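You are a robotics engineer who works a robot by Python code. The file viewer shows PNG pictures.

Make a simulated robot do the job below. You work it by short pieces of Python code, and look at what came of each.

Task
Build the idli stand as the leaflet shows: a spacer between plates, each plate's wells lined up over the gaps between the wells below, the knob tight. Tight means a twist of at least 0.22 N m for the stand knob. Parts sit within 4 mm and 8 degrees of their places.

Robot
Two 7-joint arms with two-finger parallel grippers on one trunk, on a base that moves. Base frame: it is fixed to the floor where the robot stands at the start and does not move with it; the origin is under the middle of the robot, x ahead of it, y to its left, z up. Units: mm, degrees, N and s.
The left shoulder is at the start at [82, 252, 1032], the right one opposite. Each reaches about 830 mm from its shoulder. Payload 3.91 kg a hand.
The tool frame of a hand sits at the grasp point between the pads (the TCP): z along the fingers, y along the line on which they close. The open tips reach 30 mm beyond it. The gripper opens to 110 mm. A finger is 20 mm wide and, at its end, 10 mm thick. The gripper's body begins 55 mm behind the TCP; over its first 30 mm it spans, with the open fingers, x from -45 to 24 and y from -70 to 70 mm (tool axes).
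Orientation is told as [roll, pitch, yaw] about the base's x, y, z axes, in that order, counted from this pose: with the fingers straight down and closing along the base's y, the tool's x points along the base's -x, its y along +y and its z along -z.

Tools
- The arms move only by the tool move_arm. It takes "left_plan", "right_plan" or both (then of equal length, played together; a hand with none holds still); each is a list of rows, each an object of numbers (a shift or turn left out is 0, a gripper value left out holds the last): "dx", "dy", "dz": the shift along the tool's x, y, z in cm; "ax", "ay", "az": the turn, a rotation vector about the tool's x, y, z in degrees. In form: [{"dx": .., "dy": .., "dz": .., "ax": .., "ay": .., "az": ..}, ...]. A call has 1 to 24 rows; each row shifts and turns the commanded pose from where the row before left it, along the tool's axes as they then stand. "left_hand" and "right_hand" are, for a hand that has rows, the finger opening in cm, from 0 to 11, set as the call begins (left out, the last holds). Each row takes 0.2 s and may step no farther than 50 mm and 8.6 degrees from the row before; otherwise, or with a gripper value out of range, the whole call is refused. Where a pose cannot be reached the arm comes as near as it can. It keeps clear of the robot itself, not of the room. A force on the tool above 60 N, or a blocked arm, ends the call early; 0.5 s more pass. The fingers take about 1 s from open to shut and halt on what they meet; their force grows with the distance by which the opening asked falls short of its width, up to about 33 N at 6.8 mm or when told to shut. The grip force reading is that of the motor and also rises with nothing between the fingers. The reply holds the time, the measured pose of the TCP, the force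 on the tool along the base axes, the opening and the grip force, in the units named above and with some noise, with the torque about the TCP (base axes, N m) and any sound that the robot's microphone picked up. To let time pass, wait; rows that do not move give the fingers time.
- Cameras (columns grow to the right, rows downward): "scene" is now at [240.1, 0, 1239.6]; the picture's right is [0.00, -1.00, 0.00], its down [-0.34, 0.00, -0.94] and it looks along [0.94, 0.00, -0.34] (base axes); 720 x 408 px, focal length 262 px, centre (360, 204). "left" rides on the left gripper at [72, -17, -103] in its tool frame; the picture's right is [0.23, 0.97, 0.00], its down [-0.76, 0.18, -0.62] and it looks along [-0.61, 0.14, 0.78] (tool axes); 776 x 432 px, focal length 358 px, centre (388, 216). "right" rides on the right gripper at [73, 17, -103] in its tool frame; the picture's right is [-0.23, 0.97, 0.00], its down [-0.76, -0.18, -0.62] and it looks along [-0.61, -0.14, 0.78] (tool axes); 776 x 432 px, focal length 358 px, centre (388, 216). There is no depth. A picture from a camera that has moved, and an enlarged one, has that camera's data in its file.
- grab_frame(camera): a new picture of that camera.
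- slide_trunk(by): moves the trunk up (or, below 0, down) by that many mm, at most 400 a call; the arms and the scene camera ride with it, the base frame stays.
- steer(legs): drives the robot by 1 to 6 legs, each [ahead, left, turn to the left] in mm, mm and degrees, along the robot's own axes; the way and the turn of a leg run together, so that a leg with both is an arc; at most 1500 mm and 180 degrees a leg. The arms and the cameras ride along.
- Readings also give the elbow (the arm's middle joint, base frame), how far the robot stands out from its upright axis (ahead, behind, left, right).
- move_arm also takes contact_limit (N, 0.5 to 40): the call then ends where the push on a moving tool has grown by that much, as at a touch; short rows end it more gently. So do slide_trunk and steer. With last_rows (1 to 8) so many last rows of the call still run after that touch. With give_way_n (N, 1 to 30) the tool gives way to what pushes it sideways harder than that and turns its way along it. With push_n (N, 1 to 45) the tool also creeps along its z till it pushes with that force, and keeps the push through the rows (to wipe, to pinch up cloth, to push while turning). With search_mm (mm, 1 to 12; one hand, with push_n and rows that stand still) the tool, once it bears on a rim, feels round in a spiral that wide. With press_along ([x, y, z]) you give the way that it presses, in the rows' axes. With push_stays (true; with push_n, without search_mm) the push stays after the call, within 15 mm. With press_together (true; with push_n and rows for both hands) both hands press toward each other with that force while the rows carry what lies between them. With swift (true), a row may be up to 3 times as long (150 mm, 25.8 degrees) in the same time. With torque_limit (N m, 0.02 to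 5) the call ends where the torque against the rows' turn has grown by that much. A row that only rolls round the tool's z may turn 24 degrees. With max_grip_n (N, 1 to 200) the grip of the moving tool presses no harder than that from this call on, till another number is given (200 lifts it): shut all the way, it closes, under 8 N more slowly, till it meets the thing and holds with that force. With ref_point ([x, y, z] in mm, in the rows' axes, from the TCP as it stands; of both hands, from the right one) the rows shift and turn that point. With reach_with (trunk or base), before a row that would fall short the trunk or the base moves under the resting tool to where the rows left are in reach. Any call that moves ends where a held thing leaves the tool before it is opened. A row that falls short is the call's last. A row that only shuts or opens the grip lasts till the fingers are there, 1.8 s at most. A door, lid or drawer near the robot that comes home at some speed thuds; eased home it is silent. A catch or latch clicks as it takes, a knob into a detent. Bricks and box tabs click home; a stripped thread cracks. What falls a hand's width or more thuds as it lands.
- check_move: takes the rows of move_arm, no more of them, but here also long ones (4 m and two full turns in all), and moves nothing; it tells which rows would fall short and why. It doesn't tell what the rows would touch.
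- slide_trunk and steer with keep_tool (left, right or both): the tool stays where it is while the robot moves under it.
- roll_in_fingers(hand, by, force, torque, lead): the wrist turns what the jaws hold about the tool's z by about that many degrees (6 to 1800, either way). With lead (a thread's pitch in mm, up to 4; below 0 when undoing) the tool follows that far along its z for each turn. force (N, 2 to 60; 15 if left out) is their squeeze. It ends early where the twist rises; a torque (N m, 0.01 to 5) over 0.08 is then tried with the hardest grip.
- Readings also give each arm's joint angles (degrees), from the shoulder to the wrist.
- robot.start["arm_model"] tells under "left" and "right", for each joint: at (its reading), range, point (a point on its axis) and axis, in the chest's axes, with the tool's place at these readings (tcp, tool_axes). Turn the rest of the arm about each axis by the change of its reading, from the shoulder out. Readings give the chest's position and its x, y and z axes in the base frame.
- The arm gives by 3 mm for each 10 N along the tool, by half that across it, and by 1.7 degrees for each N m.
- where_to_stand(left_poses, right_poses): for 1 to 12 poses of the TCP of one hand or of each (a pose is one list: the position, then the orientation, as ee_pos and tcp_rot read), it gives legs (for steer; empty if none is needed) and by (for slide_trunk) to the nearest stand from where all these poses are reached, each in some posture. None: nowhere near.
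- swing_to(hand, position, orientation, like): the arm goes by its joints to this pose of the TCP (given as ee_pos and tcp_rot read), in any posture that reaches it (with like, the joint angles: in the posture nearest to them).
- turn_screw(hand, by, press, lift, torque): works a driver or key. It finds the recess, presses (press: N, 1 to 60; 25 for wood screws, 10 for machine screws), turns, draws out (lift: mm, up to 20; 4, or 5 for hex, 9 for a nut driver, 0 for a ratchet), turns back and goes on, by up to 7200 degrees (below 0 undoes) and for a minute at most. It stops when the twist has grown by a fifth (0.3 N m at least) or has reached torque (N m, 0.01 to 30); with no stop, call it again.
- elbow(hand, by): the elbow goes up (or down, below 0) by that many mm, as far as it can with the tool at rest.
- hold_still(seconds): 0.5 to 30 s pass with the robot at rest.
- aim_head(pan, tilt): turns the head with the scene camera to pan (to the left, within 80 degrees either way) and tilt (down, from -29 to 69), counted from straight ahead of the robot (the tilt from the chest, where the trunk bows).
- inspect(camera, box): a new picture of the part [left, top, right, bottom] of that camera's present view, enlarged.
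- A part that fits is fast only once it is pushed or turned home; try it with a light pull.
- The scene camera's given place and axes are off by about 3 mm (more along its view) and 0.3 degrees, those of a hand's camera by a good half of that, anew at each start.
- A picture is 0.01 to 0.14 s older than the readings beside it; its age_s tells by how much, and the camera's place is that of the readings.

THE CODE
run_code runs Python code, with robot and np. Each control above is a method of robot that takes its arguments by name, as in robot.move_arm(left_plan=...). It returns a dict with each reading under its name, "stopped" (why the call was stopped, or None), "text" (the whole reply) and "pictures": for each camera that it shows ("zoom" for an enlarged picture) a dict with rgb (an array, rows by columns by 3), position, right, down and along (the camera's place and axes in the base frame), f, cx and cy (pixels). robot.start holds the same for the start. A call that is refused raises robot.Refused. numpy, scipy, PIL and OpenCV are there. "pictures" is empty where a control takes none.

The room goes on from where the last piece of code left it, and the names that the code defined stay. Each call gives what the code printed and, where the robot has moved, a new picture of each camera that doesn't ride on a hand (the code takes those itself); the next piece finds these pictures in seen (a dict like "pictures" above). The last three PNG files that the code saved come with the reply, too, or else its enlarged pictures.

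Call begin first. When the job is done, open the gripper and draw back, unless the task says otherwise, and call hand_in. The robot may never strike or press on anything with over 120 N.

Request:
begin()

```text
The code runs in /workdir/runs/start0.
time_s: 0.0
left_ee_pos: [352.5, 248.7, 1160.9]
left_tcp_rot: [-0.1, 0.1, -0.1]
left_ft_force: [-0.3, 0.1, 0.6]
left_wrist_torque: [0.02, -0.01, 0.02]
left_opening: 109.9
left_grasp_force: 0.1
left_joint angles: [21.0, 134.6, 54.2, 109.5, -36.7, 100.2, -128.2]
left_elbow: [154.7, 472.4, 1273.0]
right_ee_pos: [350.0, -105.3, 1153.8]
right_tcp_rot: [0.0, 0.1, 0.0]
right_ft_force: [-0.5, -0.5, 0.3]
right_wrist_torque: [-0.01, -0.01, 0.01]
right_opening: 110.0
right_grasp_force: 0.2
right_joint angles: [153.6, 26.5, -65.5, 105.2, -50.6, 115.2, -86.2]
right_elbow: [345.4, -377.5, 1194.9]
trunk travel left (down, up): [-293.0, 221.0]
robot x, y, heading: [2.1, 3.6, -0.1]
stands out: [425.0, 317.0, 551.0, 447.0]
chest position: [65.8, 0.6, 1043.8]
chest axes: [[0.8293, 0.0, -0.5588], [0.0, 1.0, 0.0], [0.5588, 0.0, 0.8293]]
head pan, tilt: [0.0, 20.1]
at 0 s; pictures: scene
```

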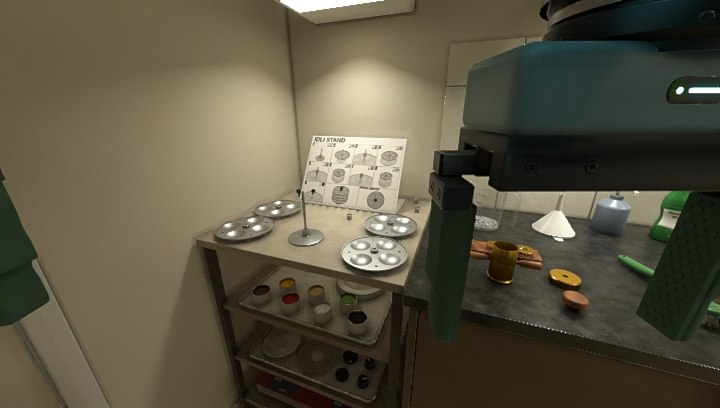

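```python
from PIL import Image
def save(p,name):
    Image.fromarray(np.asarray(p['rgb']).astype(np.uint8)).save(name)
r=robot.inspect(camera='scene',box=[295,130,415,215]); save(r['pictures']['zoom'],'a.png')
r=robot.inspect(camera='scene',box=[200,170,440,290]); save(r['pictures']['zoom'],'b.png')
print(r['text'])
print({k:v for k,v in r['pictures']['zoom'].items() if k!='rgb'}, r['pictures']['zoom']['rgb'].shape)
print(robot.start.keys())
print(robot.start['arm_model'])
```

```text
3.00 times; it has an f, cx and cy of its own
{'position': array([ 240.1,    0. , 1239.6]), 'right': array([ 0., -1.,  0.]), 'down': array([-0.3429,  0.    , -0.9394]), 'along': array([ 0.9394,  0.    , -0.3429]), 'f': 784.5, 'cx': 480.0, 'cy': 126.0, 'age_s': 0.029} (408, 720, 3)
dict_keys(['stopped', 'text', 'time_s', 'left_ee_pos', 'left_tcp_rot', 'left_ft_force', 'left_wrist_torque', 'left_opening', 'left_grasp_force', 'left_joint angles', 'left_elbow', 'right_ee_pos', 'right_tcp_rot', 'right_ft_force', 'right_wrist_torque', 'right_opening', 'right_grasp_force', 'right_joint angles', 'right_elbow', 'trunk travel left (down, up)', 'robot x, y, heading', 'stands out', 'chest position', 'chest axes', 'head pan, tilt', 'pictures', 'arm_model'])
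{'left': {'at': [20.99, 134.59, 54.15, 109.52, -36.67, 100.17, -128.18], 'range': [[-66.0, 170.0], [-23.0, 147.0], [-147.0, 147.0], [2.0, 144.0], [-164.0, 164.0], [-115.0, 115.0], [-172.0, 172.0]], 'point': [[20.0, 182.0, 0.0], [20.0, 252.0, 0.0], [-5.1, 323.1, 65.4], [-53.5, 471.9, 240.6], [-17.4, 410.2, 314.5], [67.1, 248.5, 416.1], [97.8, 248.4, 370.5]], 'axis': [[0.0, -1.0, 0.0], [0.9337, 0.0, 0.3582], [0.2514, -0.7121, -0.6555], [0.9062, 0.4112, -0.0991], [-0.4045, 0.7743, -0.4866], [0.6531, 0.6171, 0.4389], [-0.5586, 0.0013, 0.8294]], 'slides': [False, False, False, False, False, False, False], 'tcp': [173.2, 248.2, 258.5], 'tool_axes': [[-0.8294, 0.0013, -0.5586], [0.0018, 1.0, -0.0004], [0.5586, -0.0013, -0.8294]]}, 'right': {'at': [153.62, 26.52, -65.54, 105.2, -50.64, 115.16, -86.16], 'range': [[-66.0, 170.0], [-23.0, 147.0], [-147.0, 147.0], [2.0, 144.0], [-164.0, 164.0], [-115.0, 115.0], [-172.0, 172.0]], 'point': [[20.0, -182.0, 0.0], [20.0, -252.0, 0.0], [59.7, -296.6, 80.0], [146.6, -376.1, 283.2], [128.3, -293.9, 342.1], [68.1, -105.2, 408.6], [98.9, -105.2, 363.0]], 'axis': [[0.0, -1.0, 0.0], [0.8959, 0.0, -0.4443], [0.3975, -0.4464, 0.8017], [-0.8976, -0.3705, 0.2388], [-0.288, 0.9031, 0.3186], [-0.8273, -0.067, -0.5578], [0.559, 0.0, -0.8291]], 'slides': [False, False, False, False, False, False, False], 'tcp': [174.3, -105.2, 251.1], 'tool_axes': [[-0.8291, 0.0, -0.559], [0.0, 1.0, 0.0], [0.559, 0.0, -0.8291]]}}
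at 0 s; pictures: a.png, b.png
```

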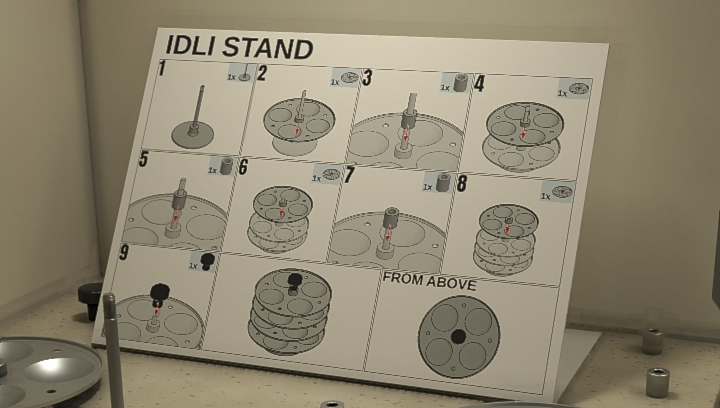

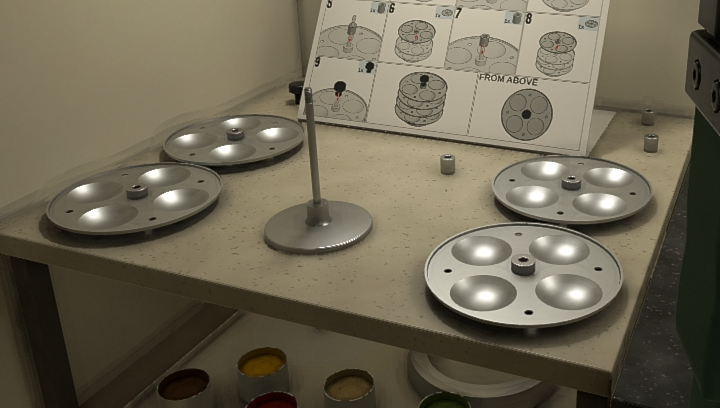

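```python
r=robot.inspect(camera='scene',box=[310,130,410,190]); save(r['pictures']['zoom'],'a.png')
r=robot.inspect(camera='scene',box=[330,205,430,275]); save(r['pictures']['zoom'],'b.png')
r=robot.inspect(camera='scene',box=[210,180,330,250]); save(r['pictures']['zoom'],'c.png')
```

```text
at 0 s; pictures: a.png, b.png, c.png
```

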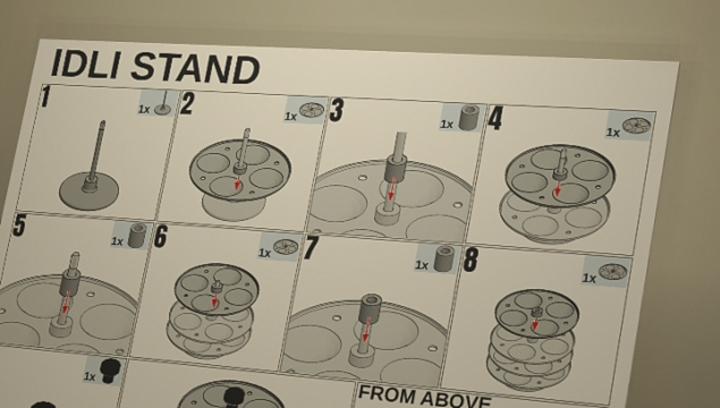

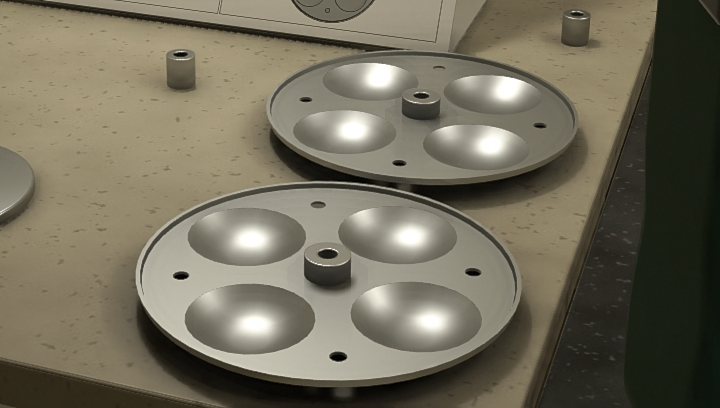

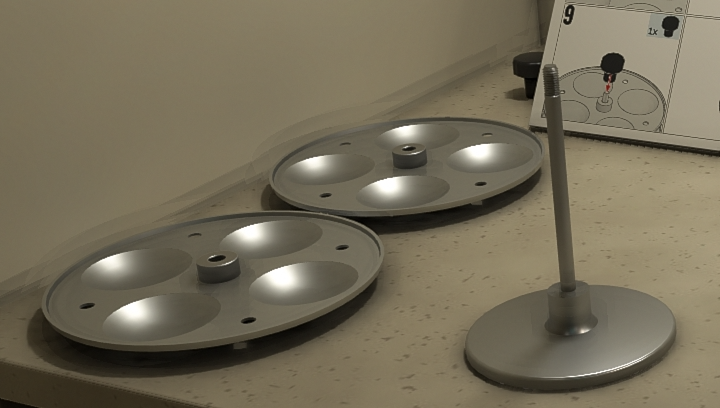

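```python
r=robot.grab_frame(camera='left'); save(r['pictures']['left'],'a.png');print({k:v for k,v in r['pictures']['left'].items() if k!='rgb'})
r=robot.grab_frame(camera='right'); save(r['pictures']['right'],'b.png')
print(r['text'])
```

```text
{'position': array([ 281.6,  232.5, 1263.8]), 'right': array([-0.2279,  0.9736, -0.0021]), 'down': array([0.7608, 0.1795, 0.6238]), 'along': array([ 0.6077,  0.1406, -0.7816]), 'f': 358.2, 'cx': 388.0, 'cy': 216.0, 'age_s': 0.02}
taken
at 0 s; pictures: a.png, b.png
```

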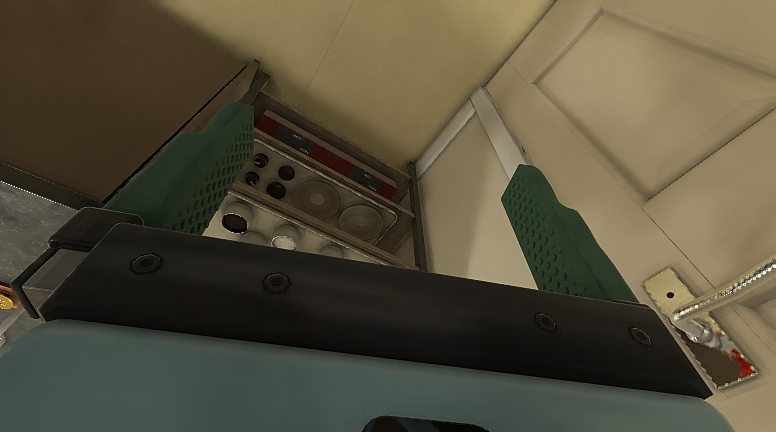

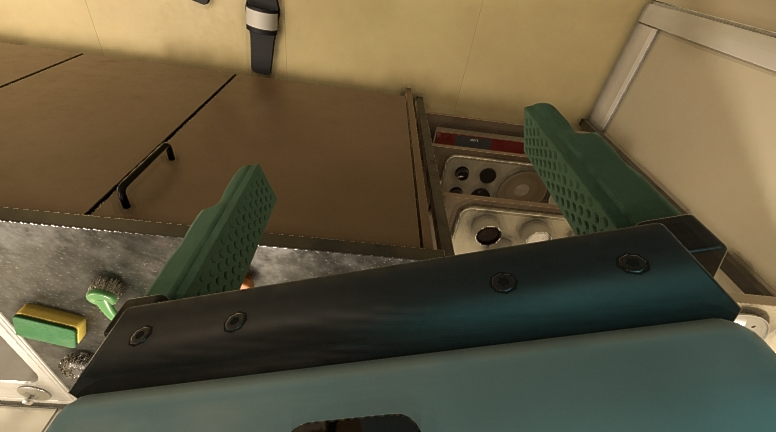

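```python
from scipy.spatial.transform import Rotation as Rot
import cv2
R0=np.diag([-1.,1,-1])
def rpy2R(rpy): return Rot.from_euler('xyz',rpy,degrees=True).as_matrix()@R0
def R2rpy(R): return Rot.from_matrix(R@R0.T).as_euler('xyz',degrees=True)
def ray(p,u,v):
    d=np.array(p['along'])+np.array(p['right'])*(u-p['cx'])/p['f']+np.array(p['down'])*(v-p['cy'])/p['f']
    return d/np.linalg.norm(d)
def onz(p,u,v,z):
    d=ray(p,u,v); o=np.array(p['position']); return o+d*(z-o[2])/d[2]
def proj(p,X):
    X=np.asarray(X,float)-np.array(p['position'])
    z=X@np.array(p['along'])
    return np.stack([p['cx']+p['f']*(X@np.array(p['right']))/z, p['cy']+p['f']*(X@np.array(p['down']))/z],-1)
def tri(obs):
    A=np.zeros((3,3));b=np.zeros(3)
    for p,u,v in obs:
        d=ray(p,u,v);M=np.eye(3)-np.outer(d,d);A+=M;b+=M@np.array(p['position'])
    X=np.linalg.solve(A,b)
    return X,[np.round(proj(p,X)-[u,v],1) for p,u,v in obs]
np.set_printoptions(precision=2,suppress=True)
P0=robot.start['pictures']['scene']
r=robot.aim_head(pan=50,tilt=35); print(r['text'])
PL=robot.grab_frame(camera='scene')['pictures']['scene']; save(PL,'a.png')
r=robot.aim_head(pan=0,tilt=55)
PD=robot.grab_frame(camera='scene')['pictures']['scene']; save(PD,'b.png')
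r=robot.aim_head(pan=-55,tilt=35)
PR=robot.grab_frame(camera='scene')['pictures']['scene']; save(PR,'c.png')
r=robot.aim_head(pan=0,tilt=25)
```

```text
time_s: 1.0
left_ee_pos: [352.5, 248.7, 1160.9]
left_tcp_rot: [-0.1, 0.1, -0.1]
left_ft_force: [0.4, -0.8, 0.7]
left_wrist_torque: [0.03, 0.01, -0.01]
left_opening: 109.9
left_grasp_force: 0.0
left_joint angles: [21.0, 134.6, 54.2, 109.5, -36.7, 100.2, -128.2]
left_elbow: [154.7, 472.4, 1273.0]
right_ee_pos: [350.0, -105.3, 1153.8]
right_tcp_rot: [0.0, 0.1, 0.0]
right_ft_force: [-0.1, 0.4, -0.2]
right_wrist_torque: [-0.02, -0.01, 0.01]
right_opening: 110.0
right_grasp_force: 0.1
right_joint angles: [153.6, 26.5, -65.5, 105.2, -50.6, 115.2, -86.2]
right_elbow: [345.4, -377.5, 1194.9]
trunk travel left (down, up): [-293.0, 221.0]
robot x, y, heading: [2.1, 3.6, -0.1]
stands out: [425.0, 317.0, 551.0, 447.0]
chest position: [65.8, 0.6, 1043.8]
chest axes: [[0.8293, 0.0, -0.5588], [0.0, 1.0, 0.0], [0.5588, 0.0, 0.8293]]
head pan, tilt: [0.0, 20.1]
cut short: leg 1
at 5 s; pictures: scene, a.png, b.png, c.png
```

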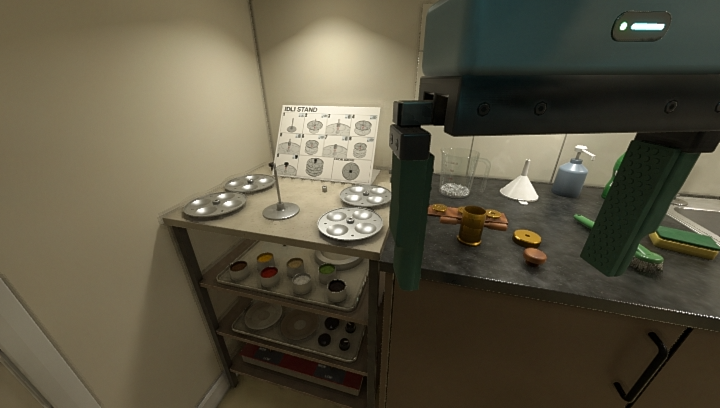

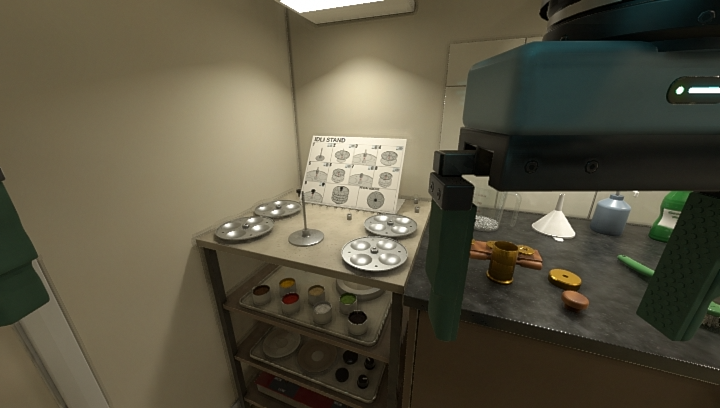

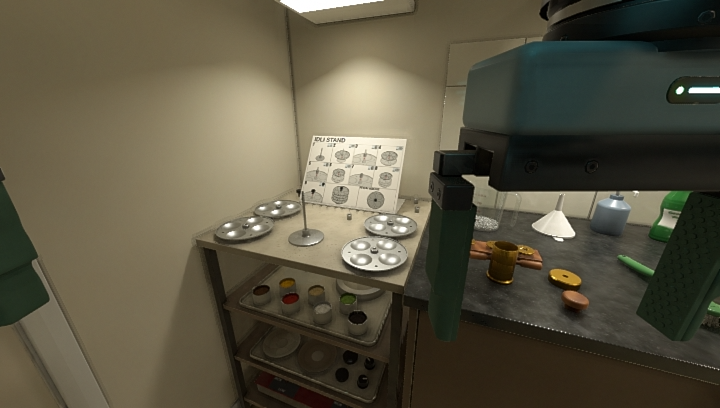

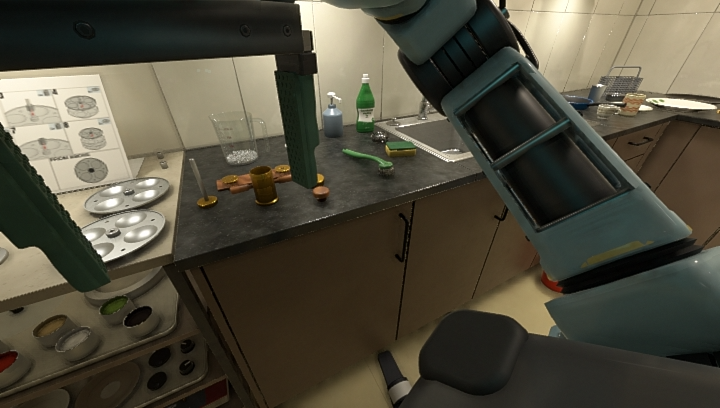

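```python
print(r['text'].split('\n')[-4:], r['stopped'])
print({k:v for k,v in seen['scene'].items() if k!='rgb'})
print({k:v for k,v in PR.items() if k!='rgb'})
r=robot.aim_head(pan=30,tilt=25); print(r['text'].split('\n')[-3:], r['stopped'])
PL=robot.grab_frame(camera='scene')['pictures']['scene']; save(PL,'a.png')
print({k:v for k,v in PL.items() if k!='rgb'})
```

```text
['chest position: [65.8, 0.6, 1043.8]', 'chest axes: [[0.8293, 0.0, -0.5588], [0.0, 1.0, 0.0], [0.5588, 0.0, 0.8293]]', 'head pan, tilt: [-5.2, 25.8]', 'cut short: leg 1'] None
{'position': array([ 238.5,   -8.4, 1230.3]), 'right': array([-0.09, -1.  ,  0.  ]), 'down': array([-0.43,  0.04, -0.9 ]), 'along': array([ 0.9 , -0.08, -0.44]), 'f': 261.5, 'cx': 360.0, 'cy': 204.0, 'age_s': 0.046}
{'position': array([ 206.4,  -66.4, 1218.8]), 'right': array([-0.75, -0.67,  0.  ]), 'down': array([-0.36,  0.41, -0.84]), 'along': array([ 0.56, -0.62, -0.55]), 'f': 261.5, 'cx': 360.0, 'cy': 204.0, 'age_s': 0.039}
['chest axes: [[0.8293, 0.0, -0.5588], [0.0, 1.0, 0.0], [0.5588, 0.0, 0.8293]]', 'head pan, tilt: [-5.2, 25.8]', 'cut short: leg 1'] None
{'position': array([ 238.5,   -8.4, 1230.3]), 'right': array([-0.09, -1.  ,  0.  ]), 'down': array([-0.43,  0.04, -0.9 ]), 'along': array([ 0.9 , -0.08, -0.44]), 'f': 261.5, 'cx': 360.0, 'cy': 204.0, 'age_s': 0.051}
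at 6 s; pictures: scene, a.png
```

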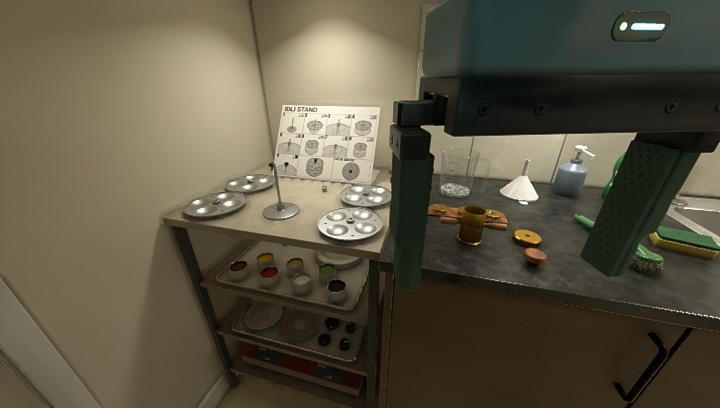

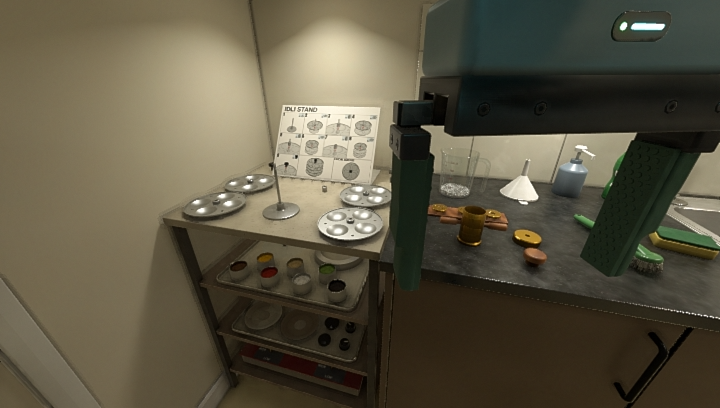

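```python
S={}
def upd(r):
    for k,v in r.items():
        if k not in('pictures',): S[k]=v
    return r
upd(r)
def pose(h):
    return np.array(S[h+'_ee_pos'],float), rpy2R(S[h+'_tcp_rot'])
def mkrows(p0,Ra,p1,Rb,step=40,astep=7.5,n=None):
    rv=Rot.from_matrix(Ra.T@Rb).as_rotvec()
    d=np.asarray(p1,float)-p0
    if n is None: n=max(1,int(np.ceil(np.linalg.norm(d)/step)),int(np.ceil(np.degrees(np.linalg.norm(rv))/astep)))
    rows=[];R=Ra.copy()
    for i in range(n):
        s=R.T@(d/n)/10; a=np.degrees(rv)/n
        rows.append(dict(dx=float(s[0]),dy=float(s[1]),dz=float(s[2]),ax=float(a[0]),ay=float(a[1]),az=float(a[2])))
        R=R@Rot.from_rotvec(rv/n).as_matrix()
    return rows
def brief(h):
    print(h,'pos',np.array(S[h+'_ee_pos']),'rot',np.array(S[h+'_tcp_rot']),'F',np.array(S[h+'_ft_force']),'T',np.array(S[h+'_wrist_torque']),'open',S[h+'_opening'],'gf',S[h+'_grasp_force'],'elb',np.array(S[h+'_elbow']),'t',S['time_s'], 'STOP:'+str(S['stopped']) if S['stopped'] else '')
STD=('time_s','left_','right_','trunk travel','robot x','stands out','chest ','head pan')
def extra(r):
    for l in r['text'].split('\n'):
        if not l.startswith(STD): print('  >>',l)
def goto(h,p=None,R=None,grip=None,step=40,astep=7.5,quiet=False,**kw):
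    p0,Ra=pose(h)
    if p is None:p=p0
    if R is None:R=Ra
    R=np.asarray(R,float)
    if R.shape==(3,):R=rpy2R(R)
    rows=mkrows(p0,Ra,p,R,step,astep)
    for i in range(0,len(rows),24):
        a={h+'_plan':rows[i:i+24]}
        if grip is not None:a[h+'_hand']=grip/10
        r=upd(robot.move_arm(**a,**kw)); extra(r)
        if r['stopped']:break
    if not quiet: brief(h)
    return r
def chk(h,p,R):
    p0,Ra=pose(h)
    R=np.asarray(R,float)
    if R.shape==(3,):R=rpy2R(R)
    rows=mkrows(p0,Ra,p,R)
    if len(rows)>24: rows=mkrows(p0,Ra,p,R,n=24)
    r=robot.check_move(**{h+'_plan':rows}); print(r['text']); return r
def cam(c,name=None):
    p=robot.grab_frame(camera=c)['pictures'][c]
    if name: save(p,name)
    return p
def zoom(c,box,name=None):
    p=robot.inspect(camera=c,box=[int(round(b)) for b in box])['pictures']['zoom']
    if name: save(p,name)
    return p
chk('right',[380,-260,1020],[0,0,0])
chk('left',[380,250,1020],[0,0,0])
```

```text
every row is in reach
every row is in reach
at 6 s; pictures: scene
```

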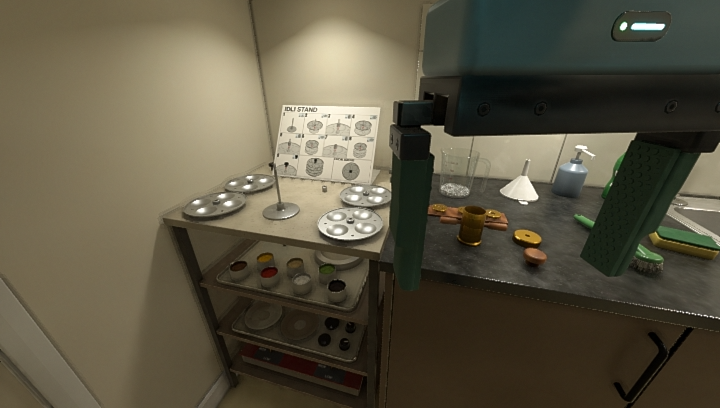

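```python
goto('right',[370,-280,1080],[0,0,0])
r=upd(robot.aim_head(pan=45,tilt=35)); extra(r); print(S['head pan, tilt'])
PL=cam('scene','a.png')
r=upd(robot.aim_head(pan=10,tilt=25)); extra(r); print(S['head pan, tilt'])
Z1=zoom('scene',[240,120,480,300],'b.png')
r=upd(robot.slide_trunk(by=200)); print(r['text'])
```

```text
>> right joints allow a turn about the tool's z of: [280.0, -60.0]
right pos [ 368.7 -278.1 1078.1] rot [0.1 0.1 0.1] F [-0.4  0.6 -0.7] T [-0.04 -0.02  0.04] open 110.0 gf 0.0 elb [ 253.8 -524.8 1126.1] t 7.5 
[44.9, 34.9]
[10.1, 25.0]
time_s: 13.5
left_ee_pos: [354.3, 248.6, 1359.7]
left_tcp_rot: [-0.1, 0.1, -0.1]
left_ft_force: [0.7, 0.9, 0.1]
left_wrist_torque: [0.01, -0.03, 0.0]
left_opening: 109.9
left_grasp_force: 0.1
left_joint angles: [-5.2, 140.8, 48.5, 100.9, -38.9, 96.1, -136.2]
left_elbow: [123.0, 445.3, 1493.5]
right_ee_pos: [371.6, -279.2, 1279.5]
right_tcp_rot: [0.0, 0.1, 0.1]
right_ft_force: [0.4, -0.2, 0.7]
right_wrist_torque: [0.0, 0.02, 0.01]
right_opening: 110.0
right_grasp_force: 0.0
right_joint angles: [124.1, 54.9, -75.4, 109.6, -65.3, 115.2, -118.1]
right_elbow: [218.6, -509.7, 1324.5]
trunk travel left (down, up): [-493.0, 21.0]
robot x, y, heading: [2.2, 3.6, -0.1]
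stands out: [421.0, 280.0, 526.0, 580.0]
chest position: [3.1, 0.4, 1244.1]
chest axes: [[0.9768, 0.0, -0.2141], [0.0, 1.0, -0.0001], [0.2141, 0.0001, 0.9768]]
head pan, tilt: [10.1, 25.0]
at 13 s; pictures: scene, a.png, b.png
```

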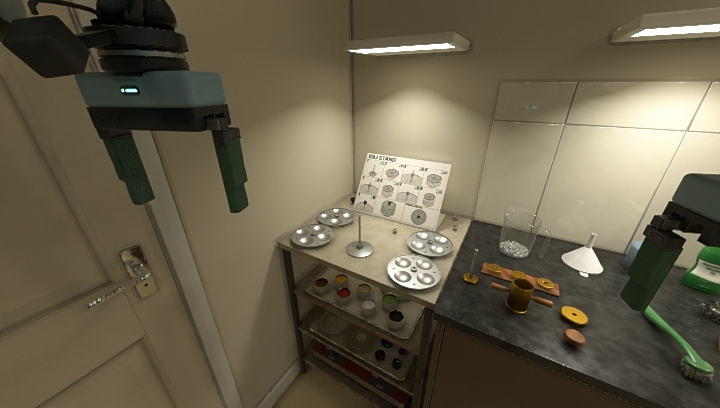

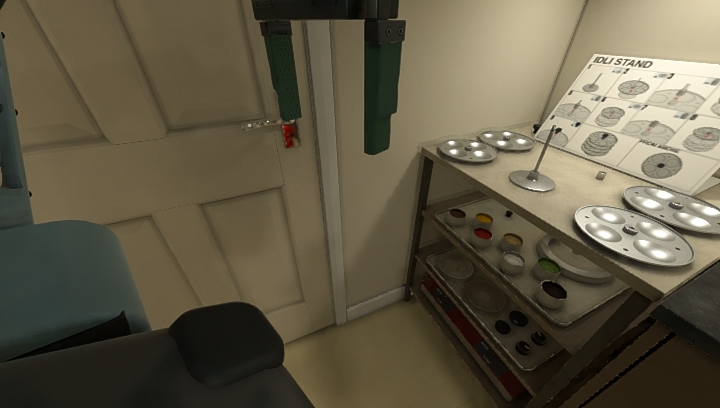

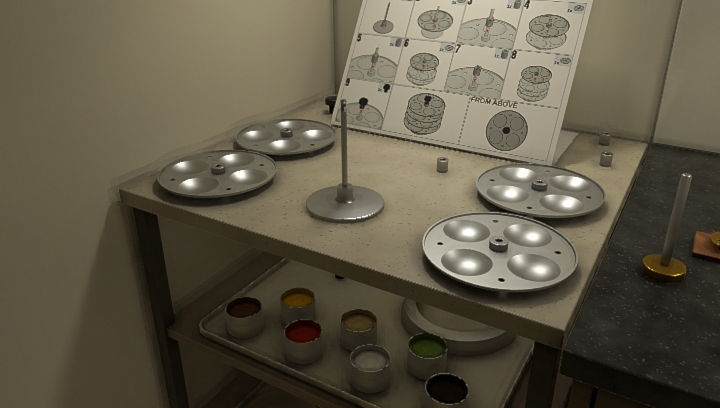

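```python
P2=seen['scene']
Z2=zoom('scene',[265,180,485,305],'a.png')
print({k:v for k,v in Z2.items() if k!='rgb'})
print({k:v for k,v in Z1.items() if k!='rgb'})
```

```text
{'position': array([ 131.2,   16.2, 1455.6]), 'right': array([ 0.17, -0.98,  0.  ]), 'down': array([-0.42, -0.07, -0.91]), 'along': array([ 0.89,  0.16, -0.42]), 'f': 853.5, 'cx': 311.0, 'cy': 78.3, 'age_s': 0.03}
{'position': array([ 237.6,   16.1, 1231.7]), 'right': array([ 0.17, -0.98,  0.  ]), 'down': array([-0.42, -0.07, -0.91]), 'along': array([ 0.89,  0.16, -0.42]), 'f': 592.7, 'cx': 360.0, 'cy': 190.4, 'age_s': 0.029}
at 13 s; pictures: a.png
```

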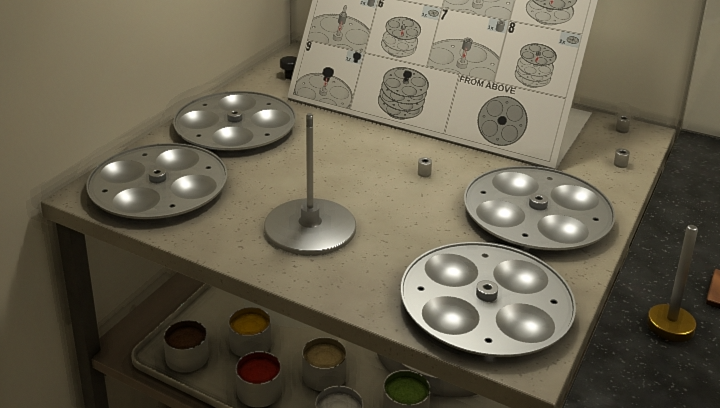

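```python
pts={'A(frontR)':((498,241),(487,287)),'B(backR)':((539,182),(538,199)),'C(frontL)':((218,167),(157,173)),'D(backL)':((286,130),(234,113)),
'rodtop':((344,100),(309,115)),'collar':((345,186),(310,208)),'s1':((442,158),(425,159)),'s2':((606,153),(622,150)),'s3':((605,134),(623,118)),'knob':((330,98),(287,60)),
'FL':((120,190),(42,203)),'FR':((563,335),(553,407)),'BR':((647,142),(675,128)),'leafBL':((332,125),(288,98)),'leafBR':((553,164),(556,167))}
W={}
for k,(a,b) in pts.items():
    X,e=tri([(Z1,*a),(Z2,*b)]);W[k]=X;print(k,X,e)
print(tri([(P0,313,136),(P2,367,153)]),tri([(P0,406,139),(P2,451,163)]))
```

```text
A(frontR) [868.08 -38.88 880.21] [array([0.8, 0.1]), array([-0.8, -0.2])]
B(backR) [1039.7  -100.78  885.8 ] [array([0.5, 0.1]), array([-0.6, -0.2])]
C(frontL) [1023.16  375.85  881.11] [array([ 0.2, -0.1]), array([-0.3,  0.1])]
D(backL) [1196.    319.24  884.84] [array([ 0.2, -0.1]), array([-0.2,  0. ])]
rodtop [ 965.49  166.56 1013.86] [array([-0.1, -0. ]), array([ 0.1, -0.1])]
collar [957.72 164.53 895.46] [array([ 0.2, -0. ]), array([-0.3, -0. ])]
s1 [1117.58   39.73  882.01] [array([0.7, 0. ]), array([-0.8, -0.1])]
s2 [1195.32 -221.82  878.22] [array([0.5, 0.1]), array([-0.6, -0.2])]
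s3 [1292.71 -237.77  878.  ] [array([0.2, 0. ]), array([-0.2, -0.1])]
knob [1373.23  277.96  894.88] [array([ 0.7, -0.1]), array([-0.9,  0.1])]
FL [962.78 507.49 859.36] [array([ 0.3, -0.2]), array([-0.3,  0.1])]
FR [ 748.15 -101.86  845.25] [array([-0.1, -0. ]), array([ 0.1, -0. ])]
BR [1300.16 -312.79  864.87] [array([0.5, 0.1]), array([-0.5, -0.2])]
leafBL [1304.83  261.06  861.17] [array([-0.1, -0. ]), array([ 0.1, -0.1])]
leafBR [1136.69 -131.38  876.38] [array([ 0., -0.]), array([ 0. , -0.1])]
(array([1446.43,  212.01, 1123.73]), [array([-0.3,  0. ]), array([ 0.2, -0. ])]) (array([1334.84, -187.9 , 1122.72]), [array([-0., -0.]), array([ 0., -0.])])
at 13 s; pictures: none, as the robot has not moved
```

```python
print(tri([(P2,88,306),(PL,243,126)]), tri([(P2,141,271),(PL,288,128)]))
r=upd(robot.aim_head(pan=0,tilt=69)); extra(r); print(S['head pan, tilt'])
PD=cam('scene','a.png');print({k:v for k,v in PD.items() if k!='rgb'})
r=upd(robot.aim_head(pan=60,tilt=45)); extra(r); print(S['head pan, tilt'])
PL2=cam('scene','b.png')
r=upd(robot.aim_head(pan=-60,tilt=50)); extra(r); print(S['head pan, tilt'])
PR2=cam('scene','c.png')
r=upd(robot.aim_head(pan=5,tilt=30))
```

```text
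(array([ 434.62,  655.6 , 1025.  ]), [array([ 0. , -0.1]), array([-0.,  0.])]) (array([601.08, 739.15, 963.79]), [array([-2.9,  2.1]), array([ 2.5, -1.1])])
[0.1, 68.7]
{'position': array([  95.5,    0. , 1396.4]), 'right': array([ 0., -1.,  0.]), 'down': array([-0.93, -0.  , -0.36]), 'along': array([ 0.36,  0.  , -0.93]), 'f': 261.5, 'cx': 360.0, 'cy': 204.0, 'age_s': 0.047}
[60.0, 44.9]
[-60.1, 50.0]
at 21 s; pictures: scene, a.png, b.png, c.png
```

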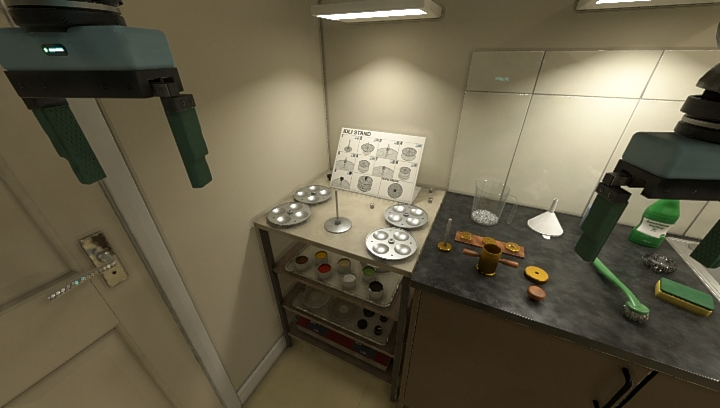

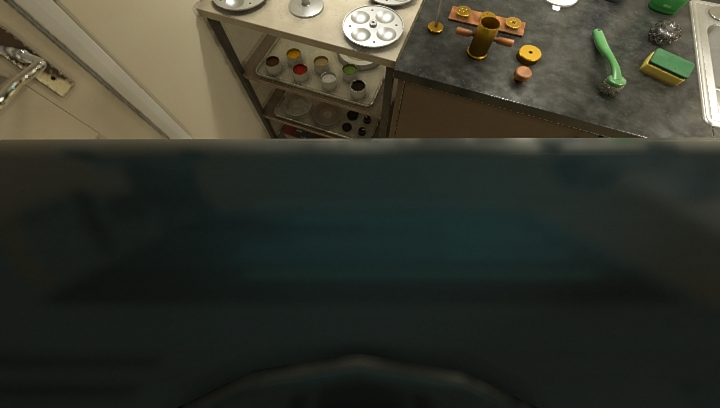

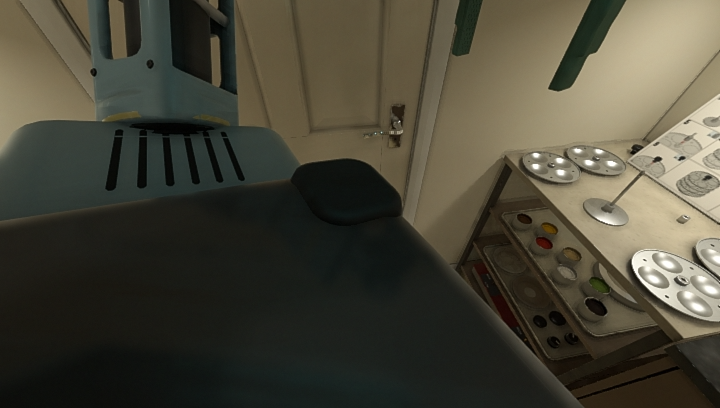

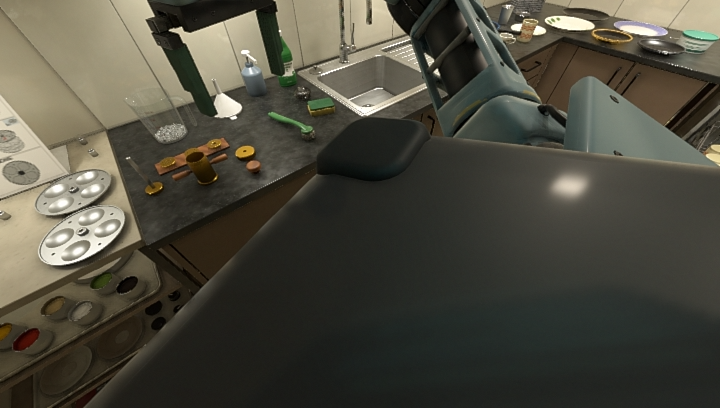

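```python
YAW=-20.7
U=np.array([np.cos(np.radians(YAW)),np.sin(np.radians(YAW)),0]);V=np.array([-U[1],U[0],0]);ZZ=np.array([0,0,1.])
O=np.array([735.,-100,0])
def c2w(u,v,z): return O+u*U+v*V+z*ZZ
def w2c(p): p=np.array(p,float)-O; return np.array([p@U,p@V,p[2]])
r=chk('left',[480,200,1150],[0,20,0])
if 'every row' in r['text']:
    goto('left',[480,200,1150],[0,20,0]); print(S['left_joint angles'],S['stands out'])
    p=cam('left','a.png')
```

```text
left hand would fall short: row 7 (row 7: joint 1, 2 at its end (1 is at the shoulder); short by 15.0 mm and 1.0 degrees; another posture of the arm reaches the last pose; with reach_with the robot looks for a place from which the rows are in reach)
at 21 s; pictures: scene
```

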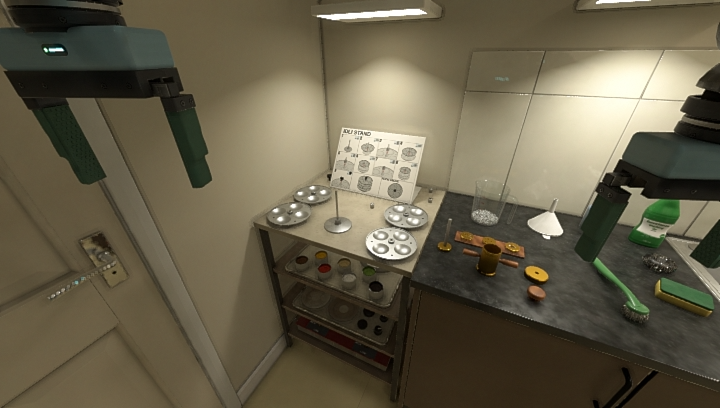

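```python
from scipy.optimize import least_squares
AM=robot.start['arm_model']
def rotm(a,t):
    K=np.array([[0,-a[2],a[1]],[a[2],0,-a[0]],[-a[1],a[0],0]]);return np.eye(3)+np.sin(t)*K+(1-np.cos(t))*K@K
MD={h:(np.array(AM[h]['at']),np.array(AM[h]['point']),np.array([np.array(a)/np.linalg.norm(a) for a in AM[h]['axis']]),np.array(AM[h]['tcp']),np.array(AM[h]['tool_axes']).T,np.array(AM[h]['range'])) for h in AM}
def chest(): return np.array(S['chest position'],float),np.array(S['chest axes'],float).T
def fk(h,q,ch=None):
    at,pt,ax,tcp,TA,rg=MD[h]; cp,cR=ch or chest()
    R=np.eye(3);t=np.zeros(3);P=[]
    for i in range(7):
        P.append(R@pt[i]+t)
        Ri=rotm(ax[i],np.radians(q[i]-at[i]))
        t=t+R@(pt[i]-Ri@pt[i]);R=R@Ri
    return cp+cR@(R@tcp+t),cR@R@TA,(cR@np.array(P).T).T+cp
for h in('left','right'):
    p,R,P=fk(h,S[h+'_joint angles']);print(p,R2rpy(R),pose(h)[0],P[3],S[h+'_elbow']);print(P)
    print(np.linalg.norm(P[3]-P[1]),np.linalg.norm(P[5]-P[3]),np.linalg.norm(p-P[5]))
def iks(h,p,R,ch=None,n=30,seed=0,q0=None):
    R=np.asarray(R,float)
    if R.shape==(3,):R=rpy2R(R)
    rg=MD[h][5];rng=np.random.default_rng(seed);out=[]
    def f(q):
        a,b,_=fk(h,q,ch);return np.r_[a-p,200*Rot.from_matrix(b.T@R).as_rotvec()]
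    for i in range(n):
        x0=rng.uniform(rg[:,0]+5,rg[:,1]-5) if q0 is None or i>0 else np.clip(q0,rg[:,0]+3,rg[:,1]-3)
        s=least_squares(f,x0,bounds=(rg[:,0]+2,rg[:,1]-2),max_nfev=60)
        if np.linalg.norm(s.fun)<1.5:
            m=np.min(np.minimum(s.x-rg[:,0],rg[:,1]-s.x));out.append((m,s.x,fk(h,s.x,ch)[2][3]))
    return sorted(out,key=lambda a:-a[0])
import time;t=time.time()
for m,q,e in iks('left',np.array([480,200,1150]),[0,20,0],n=15):print(round(m),q.round(),e.round())
print(time.time()-t)
```

```text
[ 353.14  247.62 1361.11] [-0.17 -0.14  0.02] [ 352.5  248.  1360.1] [ 121.42  444.47 1494.11] [122.1, 446.2, 1496.6]
[[  21.14  181.1  1240.74]
 [  21.14  251.1  1240.74]
 [  44.24  314.34 1314.42]
 [ 121.42  444.47 1494.11]
 [ 203.1   392.11 1528.13]
 [ 352.72  248.24 1551.09]
 [ 352.85  248.05 1496.12]]
334.1338362060306 308.6280620698474 189.98540704967775
[ 369.84 -280.36 1280.69] [-0.01 -0.2   0.17] [ 369.9 -279.4 1280.6] [ 217.92 -508.43 1327.98] [218.6, -509.7, 1324.5]
[[  21.14 -182.9  1240.74]
 [  21.14 -252.9  1240.74]
 [  74.39 -334.59 1262.11]
 [ 217.92 -508.43 1327.98]
 [ 280.98 -447.39 1381.44]
 [ 369.17 -280.3  1470.64]
 [ 369.4  -280.34 1415.62]]
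334.11073858287625 308.6641770220771 189.95811577305045
20 [ 130.   28. -120.   79.  131.  -95.   41.] [ 300.  383. 1369.]
12 [ 120.   31. -104.   79.  -60.  103. -133.] [ 308.  399. 1326.]
5 [ 111.   32.  -89.   79.  -68.  110. -129.] [ 315.  402. 1289.]
4 [ 110.   32.  -87.   79.  111. -111.   51.] [ 316.  402. 1283.]
3 [ 109.   32.  -86.   79.  -70.  112. -128.] [ 316.  403. 1279.]
3 [ 109.   32.  -85.   79.  110. -112.   51.] [ 317.  402. 1277.]
5.343370676040649
at 21 s; pictures: none, as the robot has not moved
```

```python
for p_,a_ in (([430,250,1300],[0,22,0]),([400,250,1330],[0,18,0]),([400,250,1250],[0,20,0])):
    r=chk('left',p_,a_)
    if 'every row' in r['text']:
        goto('left',p_,a_); print(S['left_joint angles'],S['stands out'])
        p=cam('left','a.png');print({k:v for k,v in p.items() if k!='rgb'});break
```

```text
every row is in reach
  >> left joints allow a turn about the tool's z of: [30.0, -310.0]
left pos [ 430.8  252.  1302.5] rot [ 0.1 22.1  0. ] F [ 0.  -0.2  0.5] T [-0.02  0.02 -0.03] open 109.9 gf 0.0 elb [ 244.7  412.5 1429.3] t 21.9 
[-35.1, 146.7, 61.2, 77.7, -41.6, 113.0, -139.6] [565.0, 280.0, 493.0, 580.0]
{'position': array([ 404.2,  235.4, 1425.3]), 'right': array([-0.21,  0.97,  0.09]), 'down': array([0.94, 0.18, 0.29]), 'along': array([ 0.27,  0.14, -0.95]), 'f': 358.2, 'cx': 388.0, 'cy': 216.0, 'age_s': 0.029}
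at 22 s; pictures: scene, a.png
```

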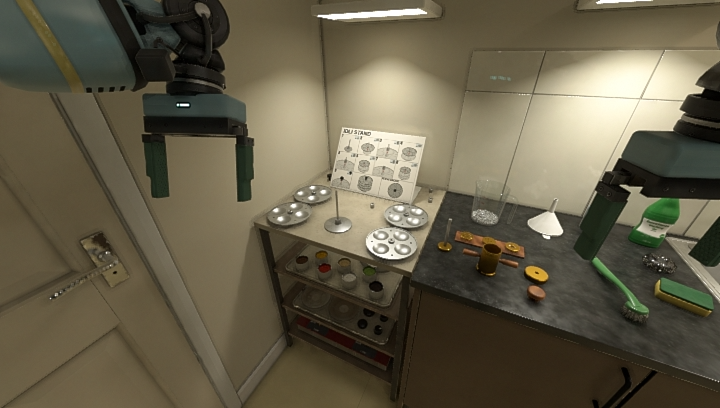

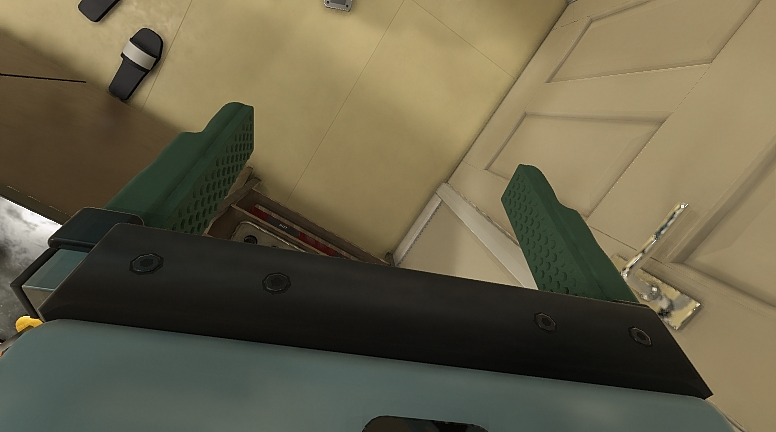

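```python
for tgt in ((np.array([400,230,1120]),[0,35,0]),(np.array([420,230,1120]),[0,0,-150])):
    print(tgt)
    for m,q,e in iks('left',*tgt,n=14):print(round(m),q.round(),e.round())
```

```text
(array([ 400,  230, 1120]), [0, 35, 0])
13 [ 123.   38. -116.   91.  -47.  102. -132.] [ 285.  435. 1332.]
8 [ 116.   40. -105.   91.  128. -107.   52.] [ 288.  444. 1301.]
5 [ 110.   41.  -97.   91.  124. -110.   55.] [ 289.  447. 1280.]
4 [ -55.  143.   61.   91.  -46.  100. -134.] [ 284.  431. 1341.]
3 [ 108.   41.  -93.   91.  123. -112.   56.] [ 290.  447. 1270.]
2 [-51. 145.  55.  91. 137. -97.  44.] [ 282.  424. 1358.]
2 [ 106.   41.  -91.   91.  -58.  113. -123.] [ 290.  448. 1264.]
2 [ 106.   41.  -91.   92.  -58.  113. -123.] [ 290.  448. 1263.]
2 [ 107.   41.  -91.   91.  122. -113.   57.] [ 290.  448. 1264.]
(array([ 420,  230, 1120]), [0, 0, -150])
18 [ 142.   43. -129.  112.  -66.   72.   86.] [ 233.  460. 1395.]
18 [107.  50. -85. 112. -83.  97.  93.] [ 256.  488. 1268.]
7 [-34. 140.  45. 113. -63.  67.  84.] [ 228.  448. 1417.]
3 [-30. 144.  39. 112. -59.  63.  81.] [ 224.  433. 1436.]
2 [-29. 145.  38. 112. -58.  62.  81.] [ 223.  429. 1441.]
at 22 s; pictures: none, as the robot has not moved
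```

```python
r=upd(robot.swing_to(hand='left',position=[400,230,1120],orientation=[0,35,0],like=[123,38,-116,91,-47,102,-132]));extra(r);brief('left');print(S['left_joint angles'],S['stands out'])
p=cam('left','a.png');print({k:v for k,v in p.items() if k!='rgb'})
```

```text
left pos [ 399.6  230.8 1119.7] rot [ 0.  35.   0.2] F [ 0.3 -0.2  0.3] T [0.01 0.01 0.  ] open 109.9 gf 0.0 elb [ 286.3  440.8 1318.3] t 28.7 
[120.6, 39.2, -110.6, 91.7, -49.5, 104.2, -129.8] [573.0, 280.0, 518.0, 581.0]
{'position': array([ 401.4,  215.2, 1244.7]), 'right': array([-0.19,  0.97,  0.13]), 'down': array([0.98, 0.18, 0.07]), 'along': array([ 0.05,  0.14, -0.99]), 'f': 358.2, 'cx': 388.0, 'cy': 216.0, 'age_s': 0.038}
at 29 s; pictures: scene, a.png
```

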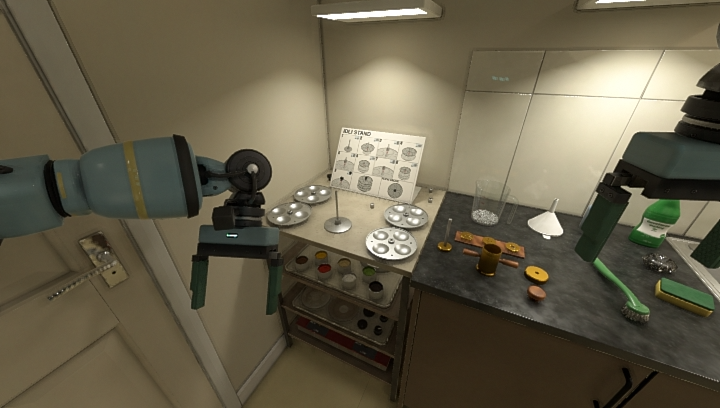

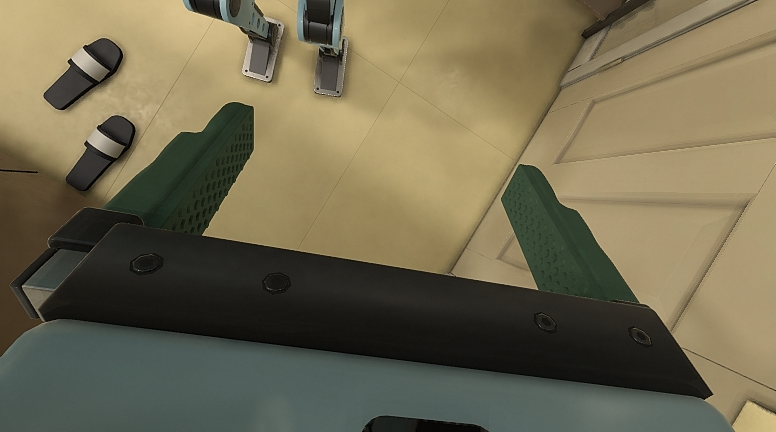

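```python
goto('left',[400,230,1170],[0,0,0]);print(S['left_joint angles'],S['stands out'])
def base(): return np.array(S['robot x, y, heading'],float)
def drive_to(u,v,hd,**kw):
    b=base();t=c2w(u,v,0)[:2]-b[:2]
    legs=[]
    if abs(hd-b[2])>1: legs.append([0,0,float(hd-b[2])]);a=np.radians(hd)
    else: a=np.radians(b[2])
    legs.append([float(t[0]*np.cos(a)+t[1]*np.sin(a)),float(-t[0]*np.sin(a)+t[1]*np.cos(a)),0])
    print(legs)
    r=upd(robot.steer(legs=legs,**kw));extra(r);print(r['stopped'],base(),w2c([*base()[:2],0]),S['stands out']);return r
drive_to(-310,30,YAW)
r=upd(robot.aim_head(pan=25,tilt=40));extra(r)
brief('left');brief('right')
```

```text
>> left joints allow a turn about the tool's z of: [50.0, -300.0]
left pos [ 400.6  230.2 1169.3] rot [-0.2 -0.1 -0.2] F [-0.1  0.8  1.6] T [0.01 0.01 0.01] open 109.9 gf 0.0 elb [ 229.5  489.5 1352.5] t 30.2 
[132.7, 49.9, -105.9, 114.5, -69.5, 89.0, -118.5] [450.0, 280.0, 559.0, 581.0]
[[0, 0, -20.599999999999998], [412.2069240107408, 192.1497114118433, 0]]
None [452.   38.8 -20.6] [-313.79   29.81    0.  ] [451.0, 280.0, 559.0, 580.0]
left pos [ 908.   115.1 1170.4] rot [ -0.3  -0.1 -20.8] F [-0.4  0.3  0.2] T [ 0.01  0.01 -0.01] open 109.9 gf 0.1 elb [ 835.7  416.6 1355.2] t 35.6 
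right pos [ 699.9 -351.2 1280.4] rot [ -0.1  -0.2 -20.3] F [0.1 0.  0.1] T [0.   0.   0.02] open 110.0 gf 0.2 elb [ 474.4 -511.5 1329.6] t 35.6
at 36 s; pictures: scene
```

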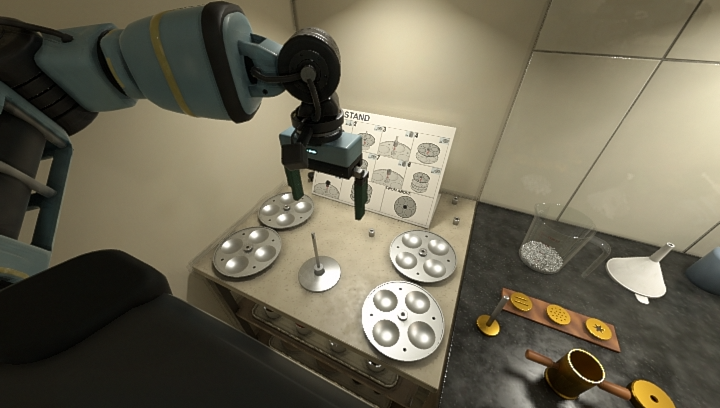

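```python
P3=seen['scene']
Z3a=zoom('scene',[200,160,380,300],'a.png')
Z3b=zoom('scene',[345,185,485,365],'b.png')
L1=cam('left','c.png')
```

```text
at 36 s; pictures: a.png, b.png, c.png
```

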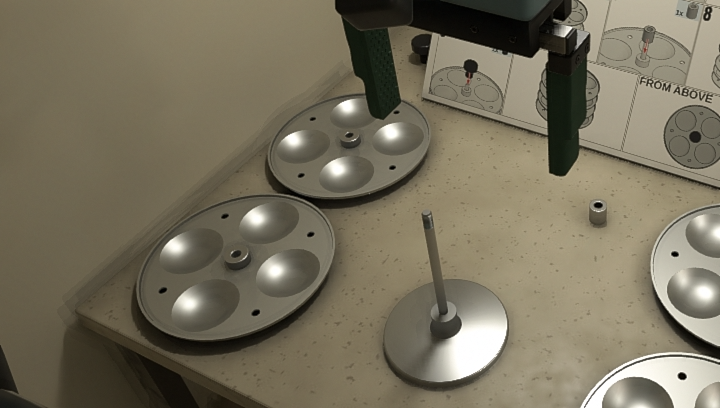

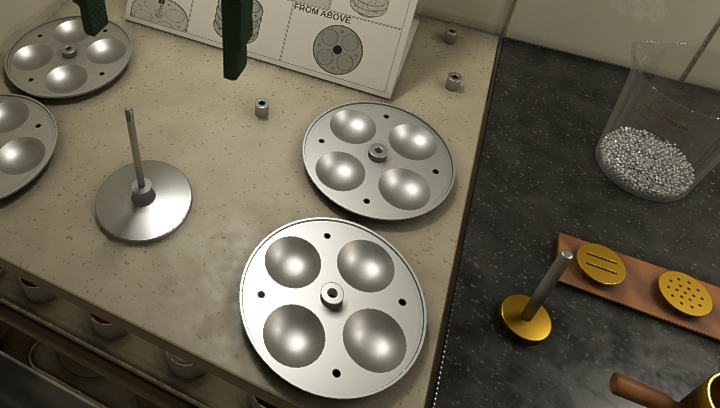

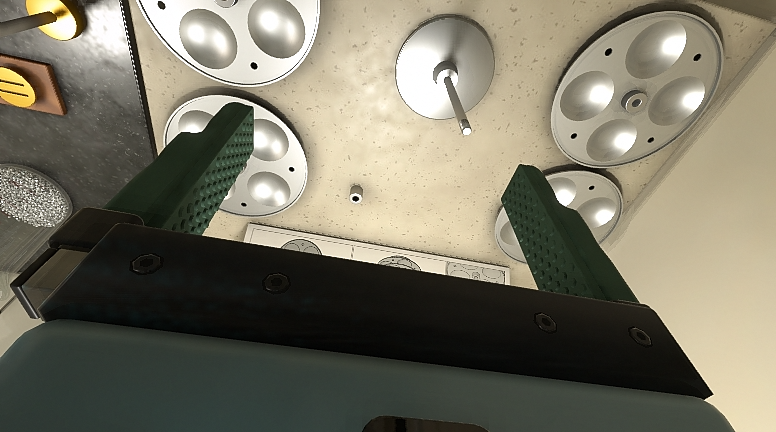

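```python
def zoomat(c,X,w=130,name=None,p=None):
    if p is None: p=campose(c)
    u,v=proj(p,X);H=432 if c!='scene' else 408;Wd=776 if c!='scene' else 720
    h=w*H/Wd
    l=min(max(u-w/2,0),Wd-w);t=min(max(v-h/2,0),H-h)
    return zoom(c,[l,t,l+w,t+h],name)
def campose(c): return cam(c)
X,e=tri([(L1,466,131),(Z3a,427,213)]);print('rodtop',X,e);ROD=X
print('s1',tri([(L1,356,198),(Z3a,598,205)]))
print('C',tri([(L1,636,103),(Z3a,236,254)]))
print('collar',tri([(L1,447,76),(Z3a,444,312)]))
za=zoomat('left',ROD-[0,0,60],260,'a.png')
zb=zoomat('scene',ROD-[0,0,70],130,'b.png')
zc=zoomat('scene',W['A(frontR)'],170,'c.png')
```

```text
rodtop [ 959.96  166.96 1017.94] [array([-2.2,  1. ]), array([-2.4,  0.5])]
s1 (array([1109.59,   42.15,  880.46]), [array([-1.6,  2.1]), array([-2.4,  2.5])])
C (array([1011.37,  369.02,  894.81]), [array([-0.5, -0.1]), array([-0.5, -0.2])])
collar (array([954.67, 165.74, 903.88]), [array([-2.6,  1.3]), array([-3.4,  0.7])])
at 36 s; pictures: a.png, b.png, c.png
```

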